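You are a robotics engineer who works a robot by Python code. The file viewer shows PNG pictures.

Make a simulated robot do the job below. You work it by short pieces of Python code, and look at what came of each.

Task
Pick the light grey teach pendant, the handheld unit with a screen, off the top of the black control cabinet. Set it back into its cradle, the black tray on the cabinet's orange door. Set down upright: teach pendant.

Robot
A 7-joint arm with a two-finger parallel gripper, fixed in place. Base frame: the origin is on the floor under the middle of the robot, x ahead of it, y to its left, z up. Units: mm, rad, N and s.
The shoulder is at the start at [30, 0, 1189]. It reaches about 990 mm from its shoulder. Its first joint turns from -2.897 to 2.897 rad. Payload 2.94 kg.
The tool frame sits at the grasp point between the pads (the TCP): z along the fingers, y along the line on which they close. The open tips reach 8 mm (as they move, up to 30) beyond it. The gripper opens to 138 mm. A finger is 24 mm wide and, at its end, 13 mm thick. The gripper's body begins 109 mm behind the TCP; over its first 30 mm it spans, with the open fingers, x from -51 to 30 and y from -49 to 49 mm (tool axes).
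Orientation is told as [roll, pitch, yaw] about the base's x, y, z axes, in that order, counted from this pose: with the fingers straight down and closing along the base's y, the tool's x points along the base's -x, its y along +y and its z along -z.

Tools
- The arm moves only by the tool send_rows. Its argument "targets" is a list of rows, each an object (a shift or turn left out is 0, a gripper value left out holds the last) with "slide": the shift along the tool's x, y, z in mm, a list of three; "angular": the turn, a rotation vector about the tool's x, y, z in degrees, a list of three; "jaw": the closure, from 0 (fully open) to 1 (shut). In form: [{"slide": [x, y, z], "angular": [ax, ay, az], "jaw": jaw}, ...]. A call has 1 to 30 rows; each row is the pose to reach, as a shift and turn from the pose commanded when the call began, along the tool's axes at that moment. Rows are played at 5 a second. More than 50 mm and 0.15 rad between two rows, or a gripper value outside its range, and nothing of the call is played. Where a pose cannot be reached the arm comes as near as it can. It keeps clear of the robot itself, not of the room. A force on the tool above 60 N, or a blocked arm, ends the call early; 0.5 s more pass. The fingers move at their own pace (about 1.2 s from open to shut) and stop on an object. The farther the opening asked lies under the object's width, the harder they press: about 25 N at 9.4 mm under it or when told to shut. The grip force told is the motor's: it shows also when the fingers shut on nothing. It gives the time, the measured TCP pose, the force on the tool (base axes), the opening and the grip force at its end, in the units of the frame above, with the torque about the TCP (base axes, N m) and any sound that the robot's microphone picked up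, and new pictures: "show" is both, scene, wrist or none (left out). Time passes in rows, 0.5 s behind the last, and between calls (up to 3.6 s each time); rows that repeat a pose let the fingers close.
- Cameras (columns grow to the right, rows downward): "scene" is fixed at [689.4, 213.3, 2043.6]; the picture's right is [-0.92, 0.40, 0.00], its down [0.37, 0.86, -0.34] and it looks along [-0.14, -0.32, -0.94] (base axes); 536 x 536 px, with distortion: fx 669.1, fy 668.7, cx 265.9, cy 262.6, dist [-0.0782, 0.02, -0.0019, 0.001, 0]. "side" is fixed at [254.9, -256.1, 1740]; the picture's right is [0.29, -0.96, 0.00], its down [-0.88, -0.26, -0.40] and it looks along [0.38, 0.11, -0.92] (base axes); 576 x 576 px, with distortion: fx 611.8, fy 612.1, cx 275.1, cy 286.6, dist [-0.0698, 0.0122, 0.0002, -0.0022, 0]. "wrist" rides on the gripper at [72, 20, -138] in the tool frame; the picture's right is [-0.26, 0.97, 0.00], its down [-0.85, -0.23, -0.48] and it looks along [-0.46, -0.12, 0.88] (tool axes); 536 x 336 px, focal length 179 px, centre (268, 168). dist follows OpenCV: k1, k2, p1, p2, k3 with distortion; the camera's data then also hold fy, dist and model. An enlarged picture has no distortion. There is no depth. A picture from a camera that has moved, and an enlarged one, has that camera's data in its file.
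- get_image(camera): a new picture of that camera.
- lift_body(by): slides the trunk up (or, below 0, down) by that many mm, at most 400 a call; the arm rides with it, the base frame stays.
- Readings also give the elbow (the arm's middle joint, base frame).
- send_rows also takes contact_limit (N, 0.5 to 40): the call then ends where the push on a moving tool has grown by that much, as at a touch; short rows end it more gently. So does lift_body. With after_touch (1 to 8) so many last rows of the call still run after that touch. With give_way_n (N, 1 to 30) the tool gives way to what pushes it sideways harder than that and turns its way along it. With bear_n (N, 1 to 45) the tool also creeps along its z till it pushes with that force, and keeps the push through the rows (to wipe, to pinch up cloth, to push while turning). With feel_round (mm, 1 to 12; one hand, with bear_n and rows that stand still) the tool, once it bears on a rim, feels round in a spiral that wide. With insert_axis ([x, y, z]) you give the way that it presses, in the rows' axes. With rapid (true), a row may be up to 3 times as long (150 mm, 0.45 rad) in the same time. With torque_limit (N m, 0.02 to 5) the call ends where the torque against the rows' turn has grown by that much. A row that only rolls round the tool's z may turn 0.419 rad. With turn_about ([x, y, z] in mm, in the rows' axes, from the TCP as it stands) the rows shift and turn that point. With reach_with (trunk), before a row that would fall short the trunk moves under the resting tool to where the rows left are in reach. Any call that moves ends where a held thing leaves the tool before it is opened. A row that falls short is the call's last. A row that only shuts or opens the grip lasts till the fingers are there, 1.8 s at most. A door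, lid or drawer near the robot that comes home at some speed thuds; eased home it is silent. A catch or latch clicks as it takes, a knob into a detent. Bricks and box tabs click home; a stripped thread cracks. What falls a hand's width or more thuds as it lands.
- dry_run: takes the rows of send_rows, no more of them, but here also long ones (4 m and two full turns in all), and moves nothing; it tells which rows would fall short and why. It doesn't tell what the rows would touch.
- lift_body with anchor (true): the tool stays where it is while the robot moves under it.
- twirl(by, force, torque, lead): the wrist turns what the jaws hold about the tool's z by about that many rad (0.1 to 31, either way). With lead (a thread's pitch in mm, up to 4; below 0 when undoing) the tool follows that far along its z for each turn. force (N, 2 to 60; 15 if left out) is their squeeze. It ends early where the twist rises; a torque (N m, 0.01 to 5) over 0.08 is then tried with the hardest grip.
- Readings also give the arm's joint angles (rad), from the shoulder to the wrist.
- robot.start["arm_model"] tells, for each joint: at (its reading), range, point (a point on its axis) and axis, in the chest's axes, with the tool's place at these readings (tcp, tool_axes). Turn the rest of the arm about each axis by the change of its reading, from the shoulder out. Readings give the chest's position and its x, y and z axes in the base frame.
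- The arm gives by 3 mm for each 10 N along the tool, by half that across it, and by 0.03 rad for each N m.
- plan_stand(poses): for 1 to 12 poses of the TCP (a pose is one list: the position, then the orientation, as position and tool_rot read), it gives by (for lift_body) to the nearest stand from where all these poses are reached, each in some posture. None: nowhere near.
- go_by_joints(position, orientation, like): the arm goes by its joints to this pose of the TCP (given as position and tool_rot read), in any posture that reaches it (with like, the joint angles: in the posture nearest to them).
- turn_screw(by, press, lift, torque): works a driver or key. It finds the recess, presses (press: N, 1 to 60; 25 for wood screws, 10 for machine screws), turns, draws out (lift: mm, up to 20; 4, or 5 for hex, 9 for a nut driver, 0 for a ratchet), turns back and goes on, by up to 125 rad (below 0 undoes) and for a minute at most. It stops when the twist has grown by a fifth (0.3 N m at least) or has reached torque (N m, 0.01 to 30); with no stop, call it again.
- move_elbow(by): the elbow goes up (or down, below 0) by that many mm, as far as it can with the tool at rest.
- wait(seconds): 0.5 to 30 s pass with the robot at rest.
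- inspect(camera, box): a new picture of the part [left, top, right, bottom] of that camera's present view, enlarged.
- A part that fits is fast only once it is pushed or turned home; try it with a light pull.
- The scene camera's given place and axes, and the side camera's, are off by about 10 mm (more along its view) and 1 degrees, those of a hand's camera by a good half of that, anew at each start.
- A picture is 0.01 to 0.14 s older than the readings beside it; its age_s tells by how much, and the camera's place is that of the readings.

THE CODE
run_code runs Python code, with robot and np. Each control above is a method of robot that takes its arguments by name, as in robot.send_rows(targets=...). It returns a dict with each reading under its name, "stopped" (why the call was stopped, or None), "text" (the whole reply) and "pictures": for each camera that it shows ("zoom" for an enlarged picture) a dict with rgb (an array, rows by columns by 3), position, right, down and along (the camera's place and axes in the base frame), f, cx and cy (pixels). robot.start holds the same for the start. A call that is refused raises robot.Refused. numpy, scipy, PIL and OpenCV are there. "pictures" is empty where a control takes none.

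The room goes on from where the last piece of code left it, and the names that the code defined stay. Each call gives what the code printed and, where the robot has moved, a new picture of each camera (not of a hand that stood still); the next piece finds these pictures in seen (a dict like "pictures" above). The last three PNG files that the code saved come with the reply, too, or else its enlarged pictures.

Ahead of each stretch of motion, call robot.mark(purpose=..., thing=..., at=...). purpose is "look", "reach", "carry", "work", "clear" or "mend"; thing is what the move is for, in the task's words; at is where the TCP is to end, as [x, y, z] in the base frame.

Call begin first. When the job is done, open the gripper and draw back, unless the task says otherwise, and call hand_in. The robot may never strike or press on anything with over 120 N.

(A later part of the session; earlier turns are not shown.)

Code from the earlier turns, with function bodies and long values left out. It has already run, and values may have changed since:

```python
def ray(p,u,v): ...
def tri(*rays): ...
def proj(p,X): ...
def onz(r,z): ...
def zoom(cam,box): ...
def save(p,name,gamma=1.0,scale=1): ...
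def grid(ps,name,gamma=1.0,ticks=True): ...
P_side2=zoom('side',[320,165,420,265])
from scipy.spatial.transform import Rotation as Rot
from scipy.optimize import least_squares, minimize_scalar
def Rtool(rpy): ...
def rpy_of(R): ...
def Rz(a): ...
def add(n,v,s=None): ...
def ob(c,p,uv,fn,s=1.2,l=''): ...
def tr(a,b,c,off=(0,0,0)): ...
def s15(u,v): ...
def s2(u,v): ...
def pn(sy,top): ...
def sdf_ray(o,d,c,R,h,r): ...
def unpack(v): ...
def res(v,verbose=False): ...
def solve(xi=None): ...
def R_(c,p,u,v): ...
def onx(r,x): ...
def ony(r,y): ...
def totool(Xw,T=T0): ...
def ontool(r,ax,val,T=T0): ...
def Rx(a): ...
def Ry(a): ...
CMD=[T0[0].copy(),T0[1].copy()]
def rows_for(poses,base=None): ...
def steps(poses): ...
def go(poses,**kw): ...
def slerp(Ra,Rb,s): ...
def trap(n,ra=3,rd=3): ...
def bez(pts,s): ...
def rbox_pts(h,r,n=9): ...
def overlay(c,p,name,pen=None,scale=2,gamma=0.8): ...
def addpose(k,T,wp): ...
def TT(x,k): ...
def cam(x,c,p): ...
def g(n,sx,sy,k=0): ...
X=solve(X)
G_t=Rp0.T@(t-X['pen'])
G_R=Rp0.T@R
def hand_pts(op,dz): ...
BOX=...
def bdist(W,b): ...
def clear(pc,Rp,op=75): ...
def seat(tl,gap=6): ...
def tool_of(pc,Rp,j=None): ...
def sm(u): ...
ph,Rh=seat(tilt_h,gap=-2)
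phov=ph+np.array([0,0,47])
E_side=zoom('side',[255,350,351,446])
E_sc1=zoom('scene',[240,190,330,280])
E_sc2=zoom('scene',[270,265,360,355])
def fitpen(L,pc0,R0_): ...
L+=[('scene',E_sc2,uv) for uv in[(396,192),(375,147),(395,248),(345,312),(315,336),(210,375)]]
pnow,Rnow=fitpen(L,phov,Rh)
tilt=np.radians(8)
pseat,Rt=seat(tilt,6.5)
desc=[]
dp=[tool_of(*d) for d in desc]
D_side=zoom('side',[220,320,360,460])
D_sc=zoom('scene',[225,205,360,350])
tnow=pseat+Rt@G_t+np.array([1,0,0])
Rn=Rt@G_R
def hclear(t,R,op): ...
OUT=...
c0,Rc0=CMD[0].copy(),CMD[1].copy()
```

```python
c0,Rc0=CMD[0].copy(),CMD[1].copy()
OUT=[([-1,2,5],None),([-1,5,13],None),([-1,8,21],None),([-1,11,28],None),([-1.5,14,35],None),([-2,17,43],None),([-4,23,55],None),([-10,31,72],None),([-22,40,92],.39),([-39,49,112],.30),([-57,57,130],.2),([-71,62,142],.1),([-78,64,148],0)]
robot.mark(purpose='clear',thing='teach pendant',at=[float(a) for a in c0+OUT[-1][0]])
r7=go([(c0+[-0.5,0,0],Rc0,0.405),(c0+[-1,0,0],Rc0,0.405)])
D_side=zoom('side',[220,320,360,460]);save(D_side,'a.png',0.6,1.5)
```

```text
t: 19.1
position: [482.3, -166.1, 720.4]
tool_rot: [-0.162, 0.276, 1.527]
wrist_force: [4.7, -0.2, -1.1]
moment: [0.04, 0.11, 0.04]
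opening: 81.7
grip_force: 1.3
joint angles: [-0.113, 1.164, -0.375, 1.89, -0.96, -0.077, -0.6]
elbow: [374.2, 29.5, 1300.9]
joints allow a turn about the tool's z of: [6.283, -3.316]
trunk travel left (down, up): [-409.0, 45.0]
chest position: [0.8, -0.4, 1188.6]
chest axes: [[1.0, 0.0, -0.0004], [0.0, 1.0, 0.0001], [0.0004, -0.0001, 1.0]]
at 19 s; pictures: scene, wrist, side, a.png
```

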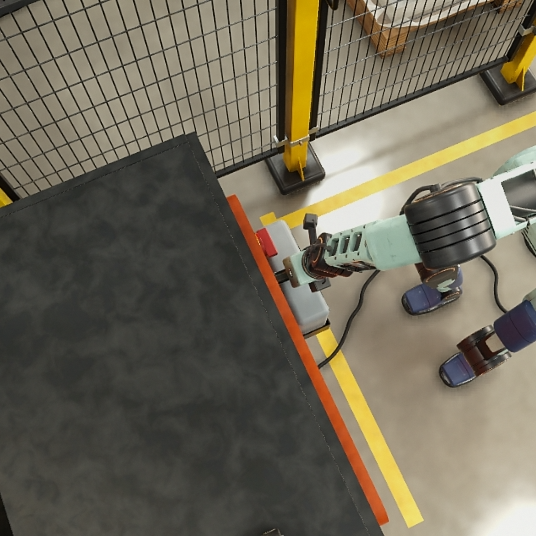

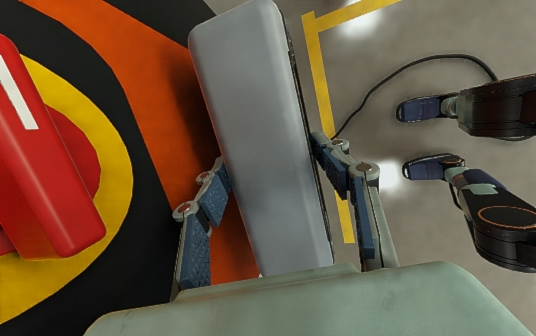

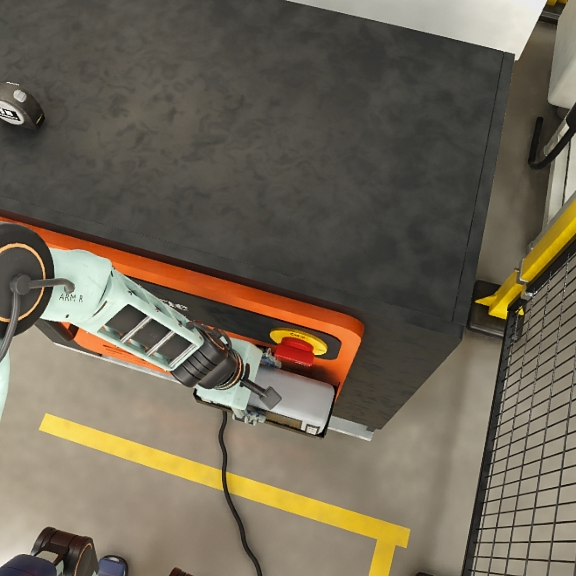

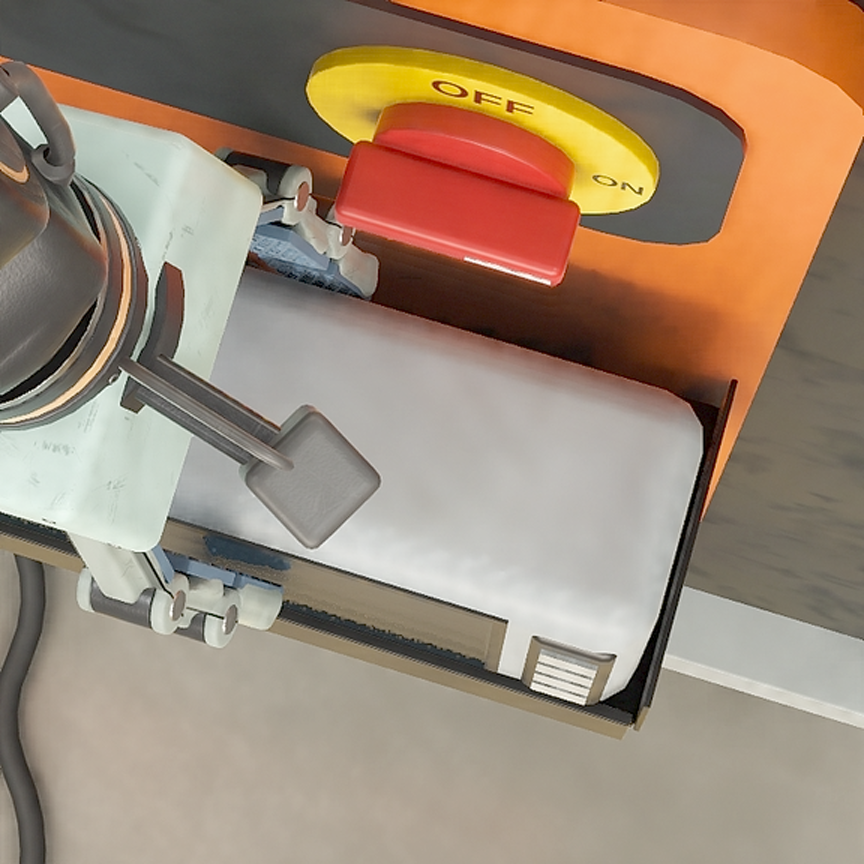

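```python
OUT=[([-1,1.5,4],None),([-1.2,4,10],None),([-1.5,6.5,17],None),([-1.8,9.5,24],None),([-2.2,12.5,31],None),([-2.8,15.5,38],None),([-4,19,46],None),([-6.5,25,58],None),([-12,32,74],None),([-23,41,94],.39),([-39,49,113],.30),([-57,57,131],.2),([-71,62,143],.1),([-78,64,149],0)]
out=[(c0+d,Rc0,j) for d,j in OUT]
dr=robot.dry_run(targets=rows_for(out))['text'];print(dr)
if 'every row' in dr:
    robot.mark(purpose='clear',thing='teach pendant',at=[float(a) for a in out[-1][0]])
    r8=go(out)
    pup,Rup=seat(0,4)
    K_side=zoom('side',[180,305,360,465]);K_sc=zoom('scene',[225,205,360,350]);K_w=zoom('wrist',[160,50,370,220])
    save(K_side,'a.png',0.6,1.5);overlay('scene',K_sc,'b.png',(pup,Rup),scale=1.7,gamma=.6);save(K_w,'c.png',0.6,2)
```

```text
every row is in reach
t: 23.1
position: [402.6, -105.5, 868.0]
tool_rot: [-0.159, 0.275, 1.531]
wrist_force: [0.0, 0.3, -0.1]
moment: [-0.02, -0.02, -0.02]
opening: 138.1
grip_force: 0.1
joint angles: [-0.274, 0.654, -0.394, 2.34, -0.979, 0.044, -0.606]
elbow: [269.4, 52.0, 1456.4]
joints allow a turn about the tool's z of: [5.934, -2.793]
trunk travel left (down, up): [-409.0, 45.0]
chest position: [0.3, -0.3, 1188.6]
chest axes: [[1.0, 0.0, 0.0001], [0.0, 1.0, -0.0001], [-0.0001, 0.0001, 1.0]]
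at 23 s; pictures: scene, wrist, side, a.png, b.png, c.png
```

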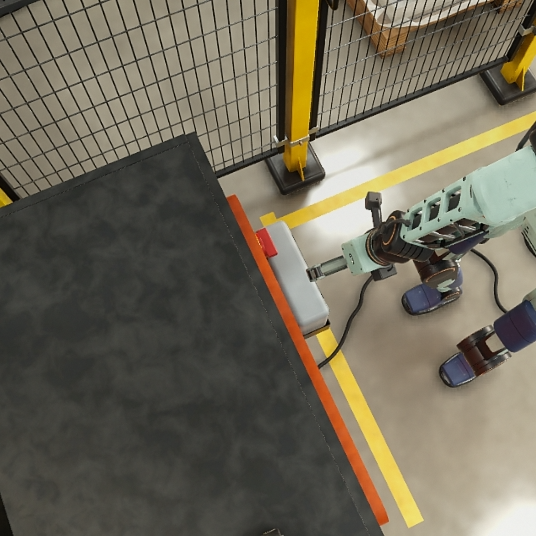

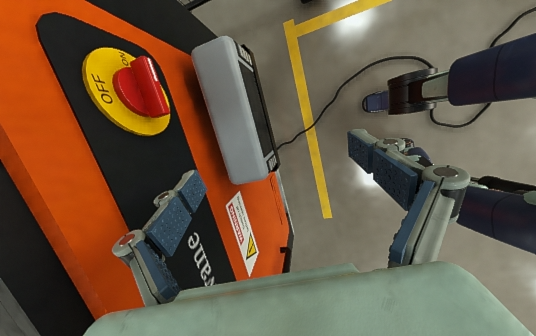

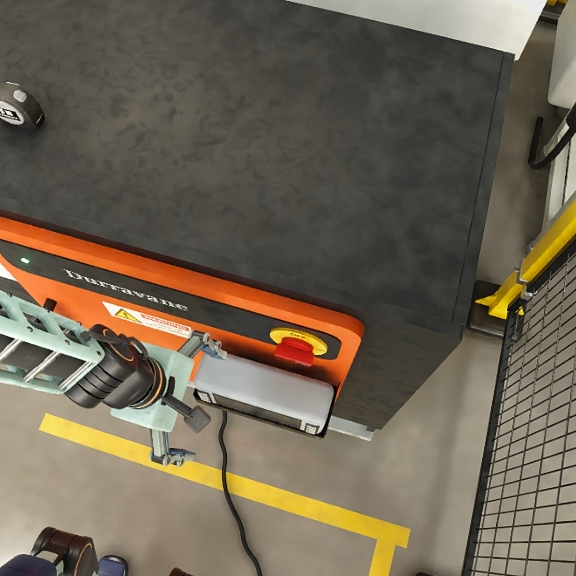

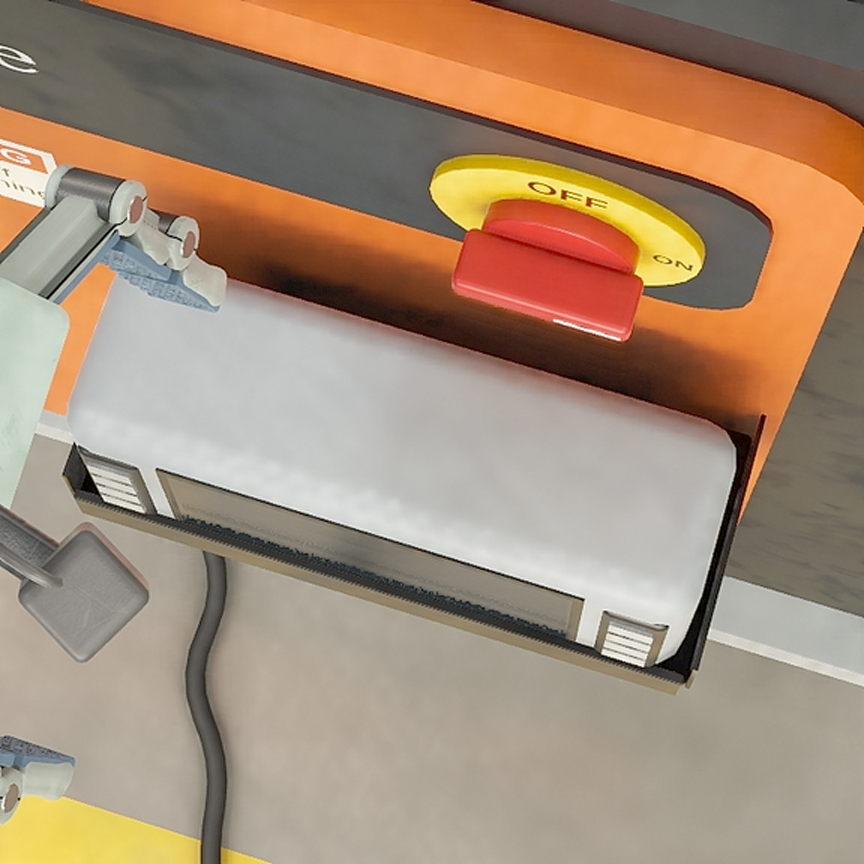

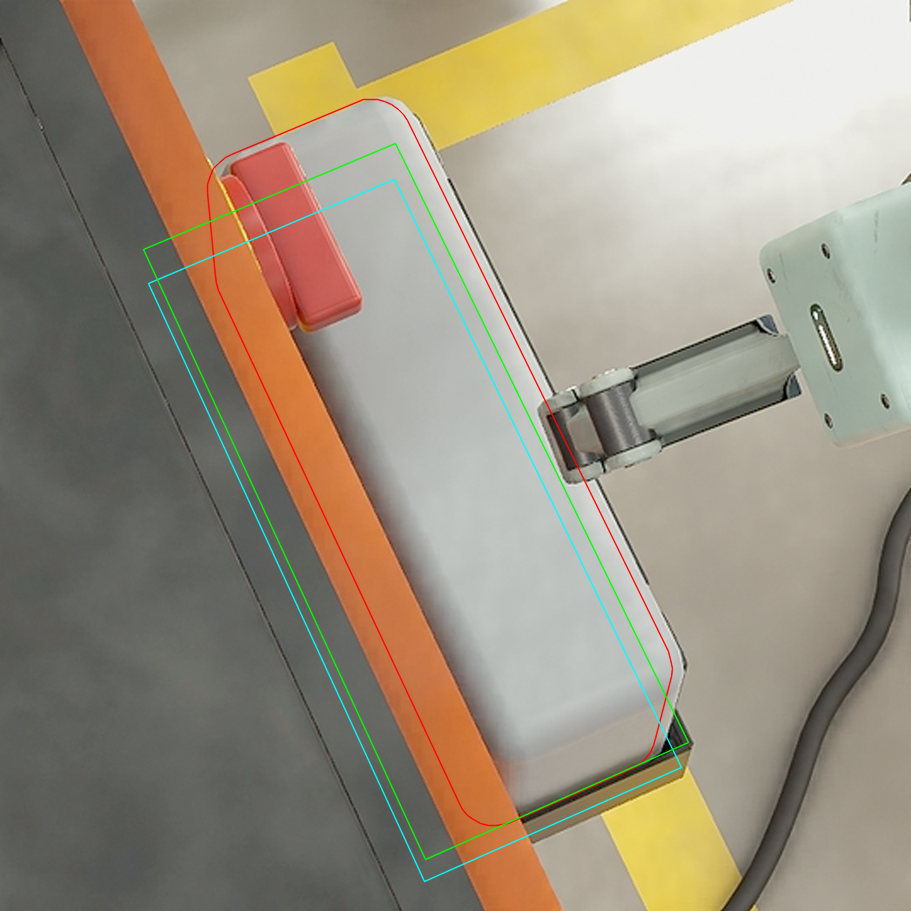

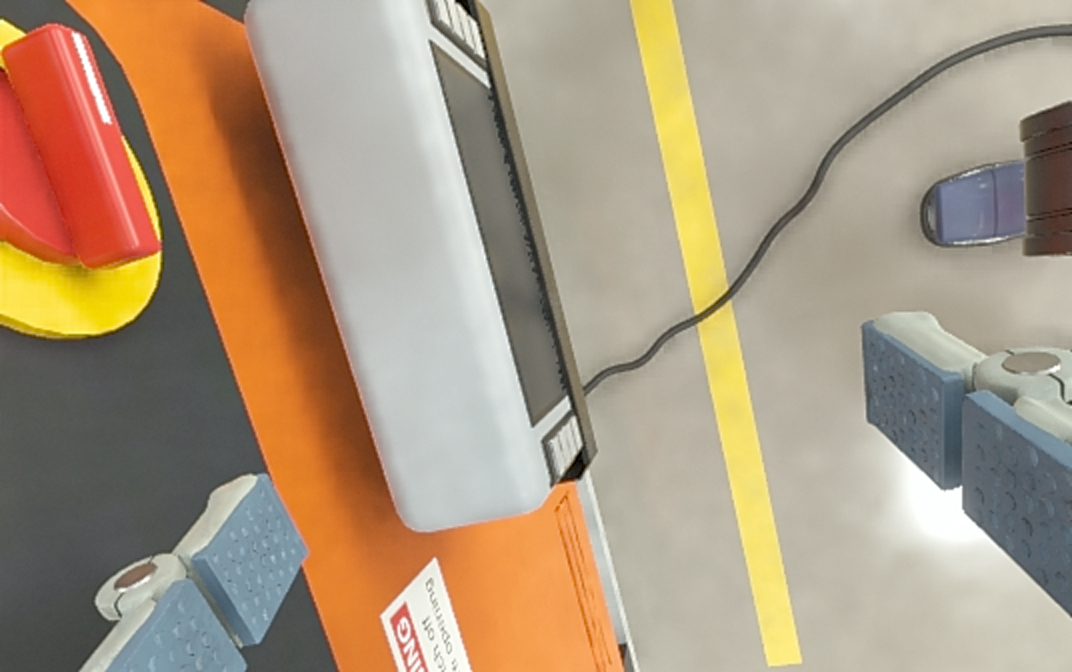

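```python
def s17(u,v): return ((u+.5)/1.7-.5,(v+.5)/1.7-.5)
L=[('side',K_side,s15(*uv)) for uv in[(240,281),(500,357),(700,416),(737,460),(722,530),(697,630),(67,410),(90,342)]]
L+=[('scene',K_sc,s17(*uv)) for uv in[(300,124),(365,99),(445,168),(660,610),(683,690),(668,742)]]
L+=[('wrist',K_w,s2(*uv)) for uv in[(250,45),(320,272),(396,508),(430,531),(520,515)]]
PT=[('side',K_side,s15(156,468),1),('side',K_side,s15(584,598),-1),('wrist',K_w,s2(428,40),-1),('wrist',K_w,s2(532,428),1)]
rs=[(ray(cam(X,c,p),*uv),c) for c,p,uv in L]
def f(v):
    R=Rot.from_rotvec(v[3:6]).as_matrix()@Rup;r=[]
    for (o,d),c in rs:
        s,t=sdf_ray(o,d,pup+v[:3]+(v[6:] if c=='wrist' else 0),R,X['pdim'],X['prad'][0]);r.append(s/0.5)
    for c,p,uv,sy in PT:
        o,d=ray(cam(X,c,p),*uv);W=pup+v[:3]+(v[6:] if c=='wrist' else 0)+R@np.array([-X['scr'][0],sy*X['scr'][1],X['scr'][2]])
        r+=list(np.cross(W-o,d)/0.6)
    return np.r_[r,v[6:]/1.5]
s=least_squares(f,np.zeros(9),x_scale=[1,1,1,.01,.01,.01,1,1,1])
print(s.fun.round(1));print('centre',pup+s.x[:3],'expected z',pup[2],'rot deg',np.degrees(s.x[3:6]),s.x[6:])
print(np.sqrt(np.diag(np.linalg.inv(s.jac.T@s.jac))))
M1=zoom('wrist',[200,25,290,81]);M2=zoom('wrist',[225,135,315,191]);M3=zoom('side',[265,370,361,466]);M4=zoom('side',[170,340,266,436])
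save(M1,'a.png',0.5,2);save(M2,'b.png',0.5,2);grid([M4,M3],'c.png',0.5)
```

```text
[ 0.5  0.9  0.8 -0.7  1.4  4.4 -0.   0.8  0.1 -1.7  0.3 -0.2  2.3  0.5
 -1.   1.3  1.2 -0.1 -0.6  0.1 -0.1  0.   1.1 -0.2  0.2  1.6  0.6  0.2
 -0.6  0.5 -0.1  1.3  0.4 -0.9]
centre [ 484.13201656 -170.26085911  681.86759314] expected z 680.3337909846081 rot deg [-0.7119243   1.82586114 -0.07202114] [ 1.90620619  0.55893744 -1.32890221]
[0.38518293 0.20844094 0.62528296 0.00542851 0.00932225 0.00219432
 0.46602542 0.34248413 0.91974323]
at 23 s; pictures: a.png, b.png, c.png
```

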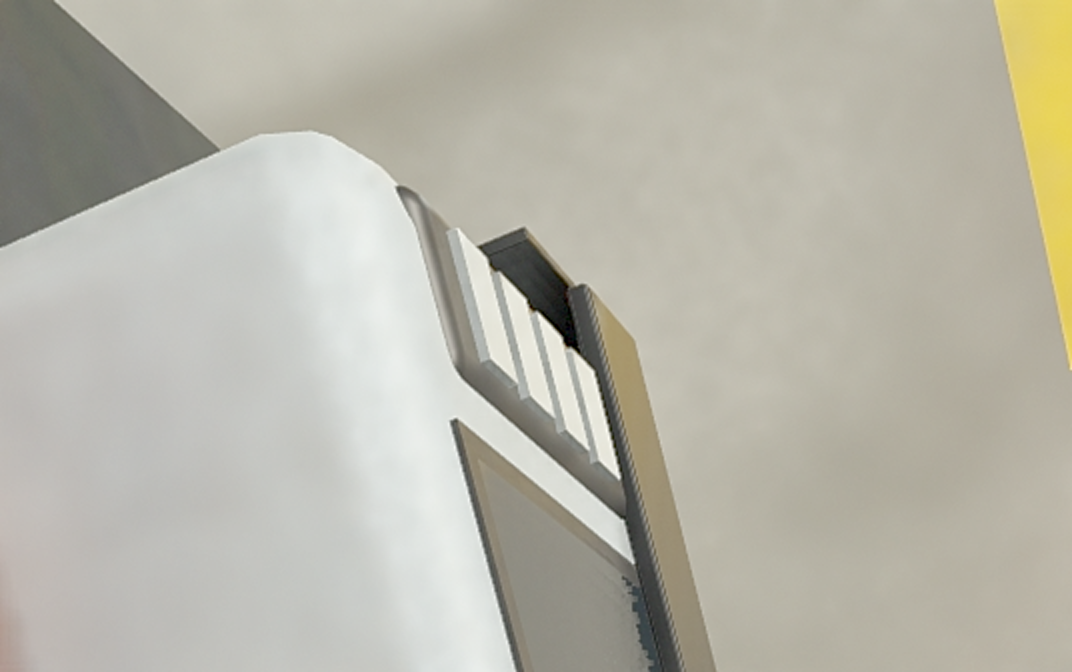

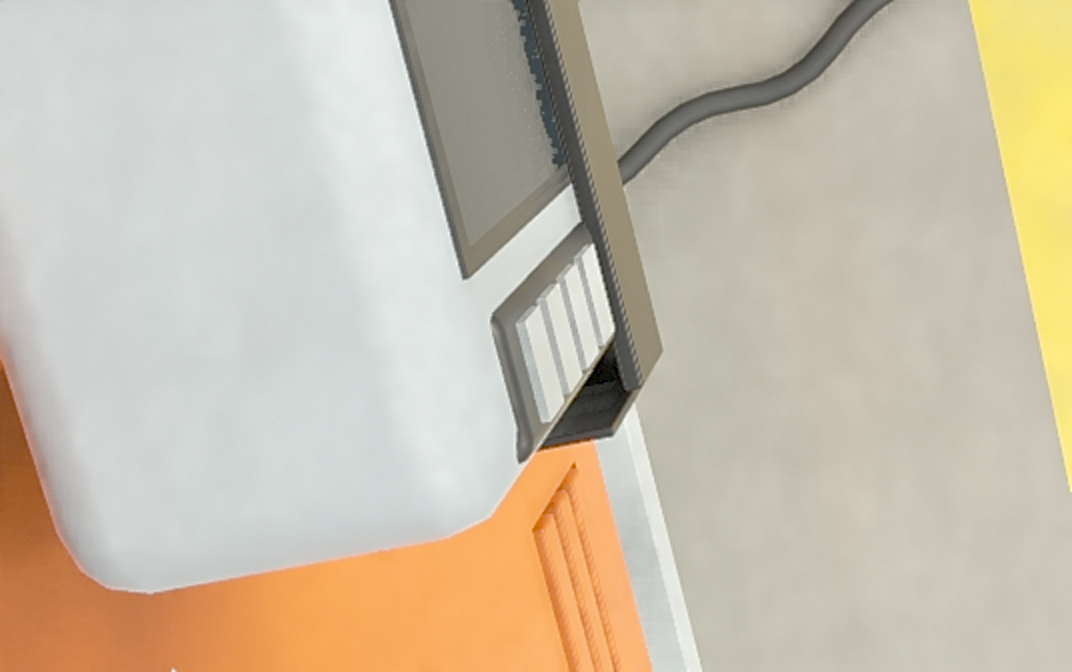

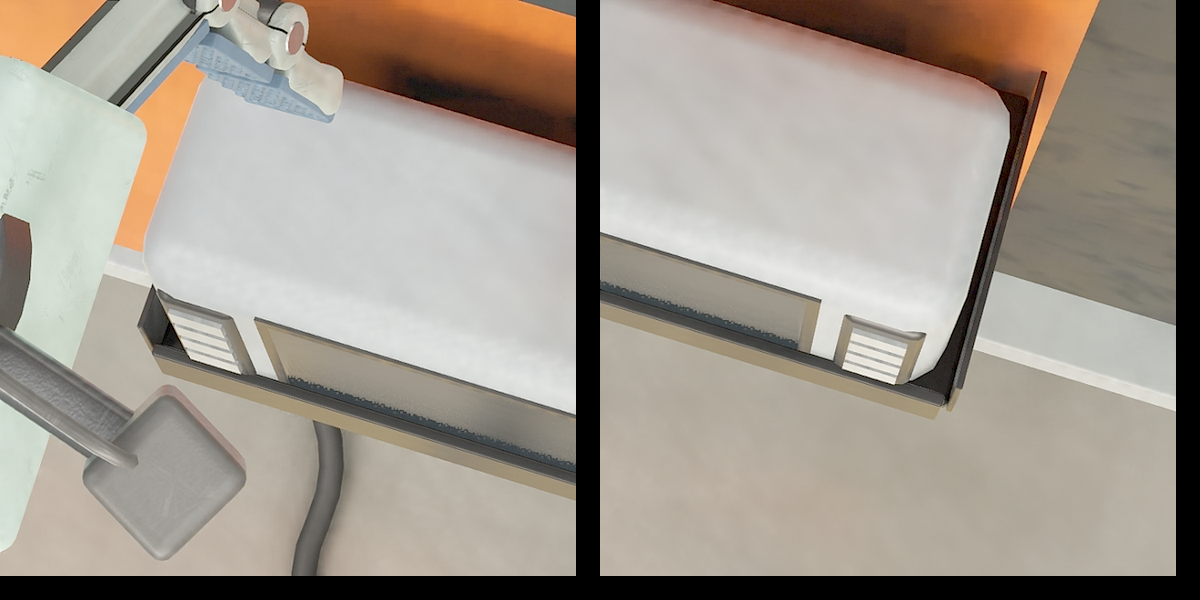

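```python
Rp0=Rz(X['pyaw'][0])
def onpen(p,u,v,xf):
    o,d=ray(cam(X,'side',p),u,v);o=Rp0.T@(o-X['pen']);d=Rp0.T@d;return o+d*(-xf-o[0])/d[0]
# vertical edges seen by the wrist camera: each gives a plane that contains the pendant's up axis
lines=[(M1,(456,228),(594,366)),(M1,(489,360),(619,478)),(M1,(458,419),(634,564)),(M2,(468,278),(570,181)),(M2,(523,322),(594,246)),(M2,(548,421),(614,331))]
N=[]
for p,a,b in lines:
    q=cam(X,'wrist',p);n=np.cross(ray(q,*s2(*a))[1],ray(q,*s2(*b))[1]);N.append(n/np.linalg.norm(n))
u=np.linalg.svd(np.array(N))[2][-1];u*=np.sign(u[2]);print('up',u.round(4),'tilt deg',np.degrees(np.arccos(u[2])),np.degrees(np.array(N)@u).round(2))
print(onpen(P_side2,291,505,41),onpen(P_side2,325,391,41),onpen(P_side2,280,514,39))
```

```text
up [0.0072 0.0014 1.    ] tilt deg 0.4225182269979292 [-0.35  0.05  0.34 -0.41  0.27  0.11]
[-41.         -89.18497176 -27.09767543] [-41.         -88.38339267  30.94397803] [-39.         -87.78312698 -36.43317701]
at 23 s; pictures: none, as the robot has not moved
```

Request:
hand_in()

```text
Handed in.
```

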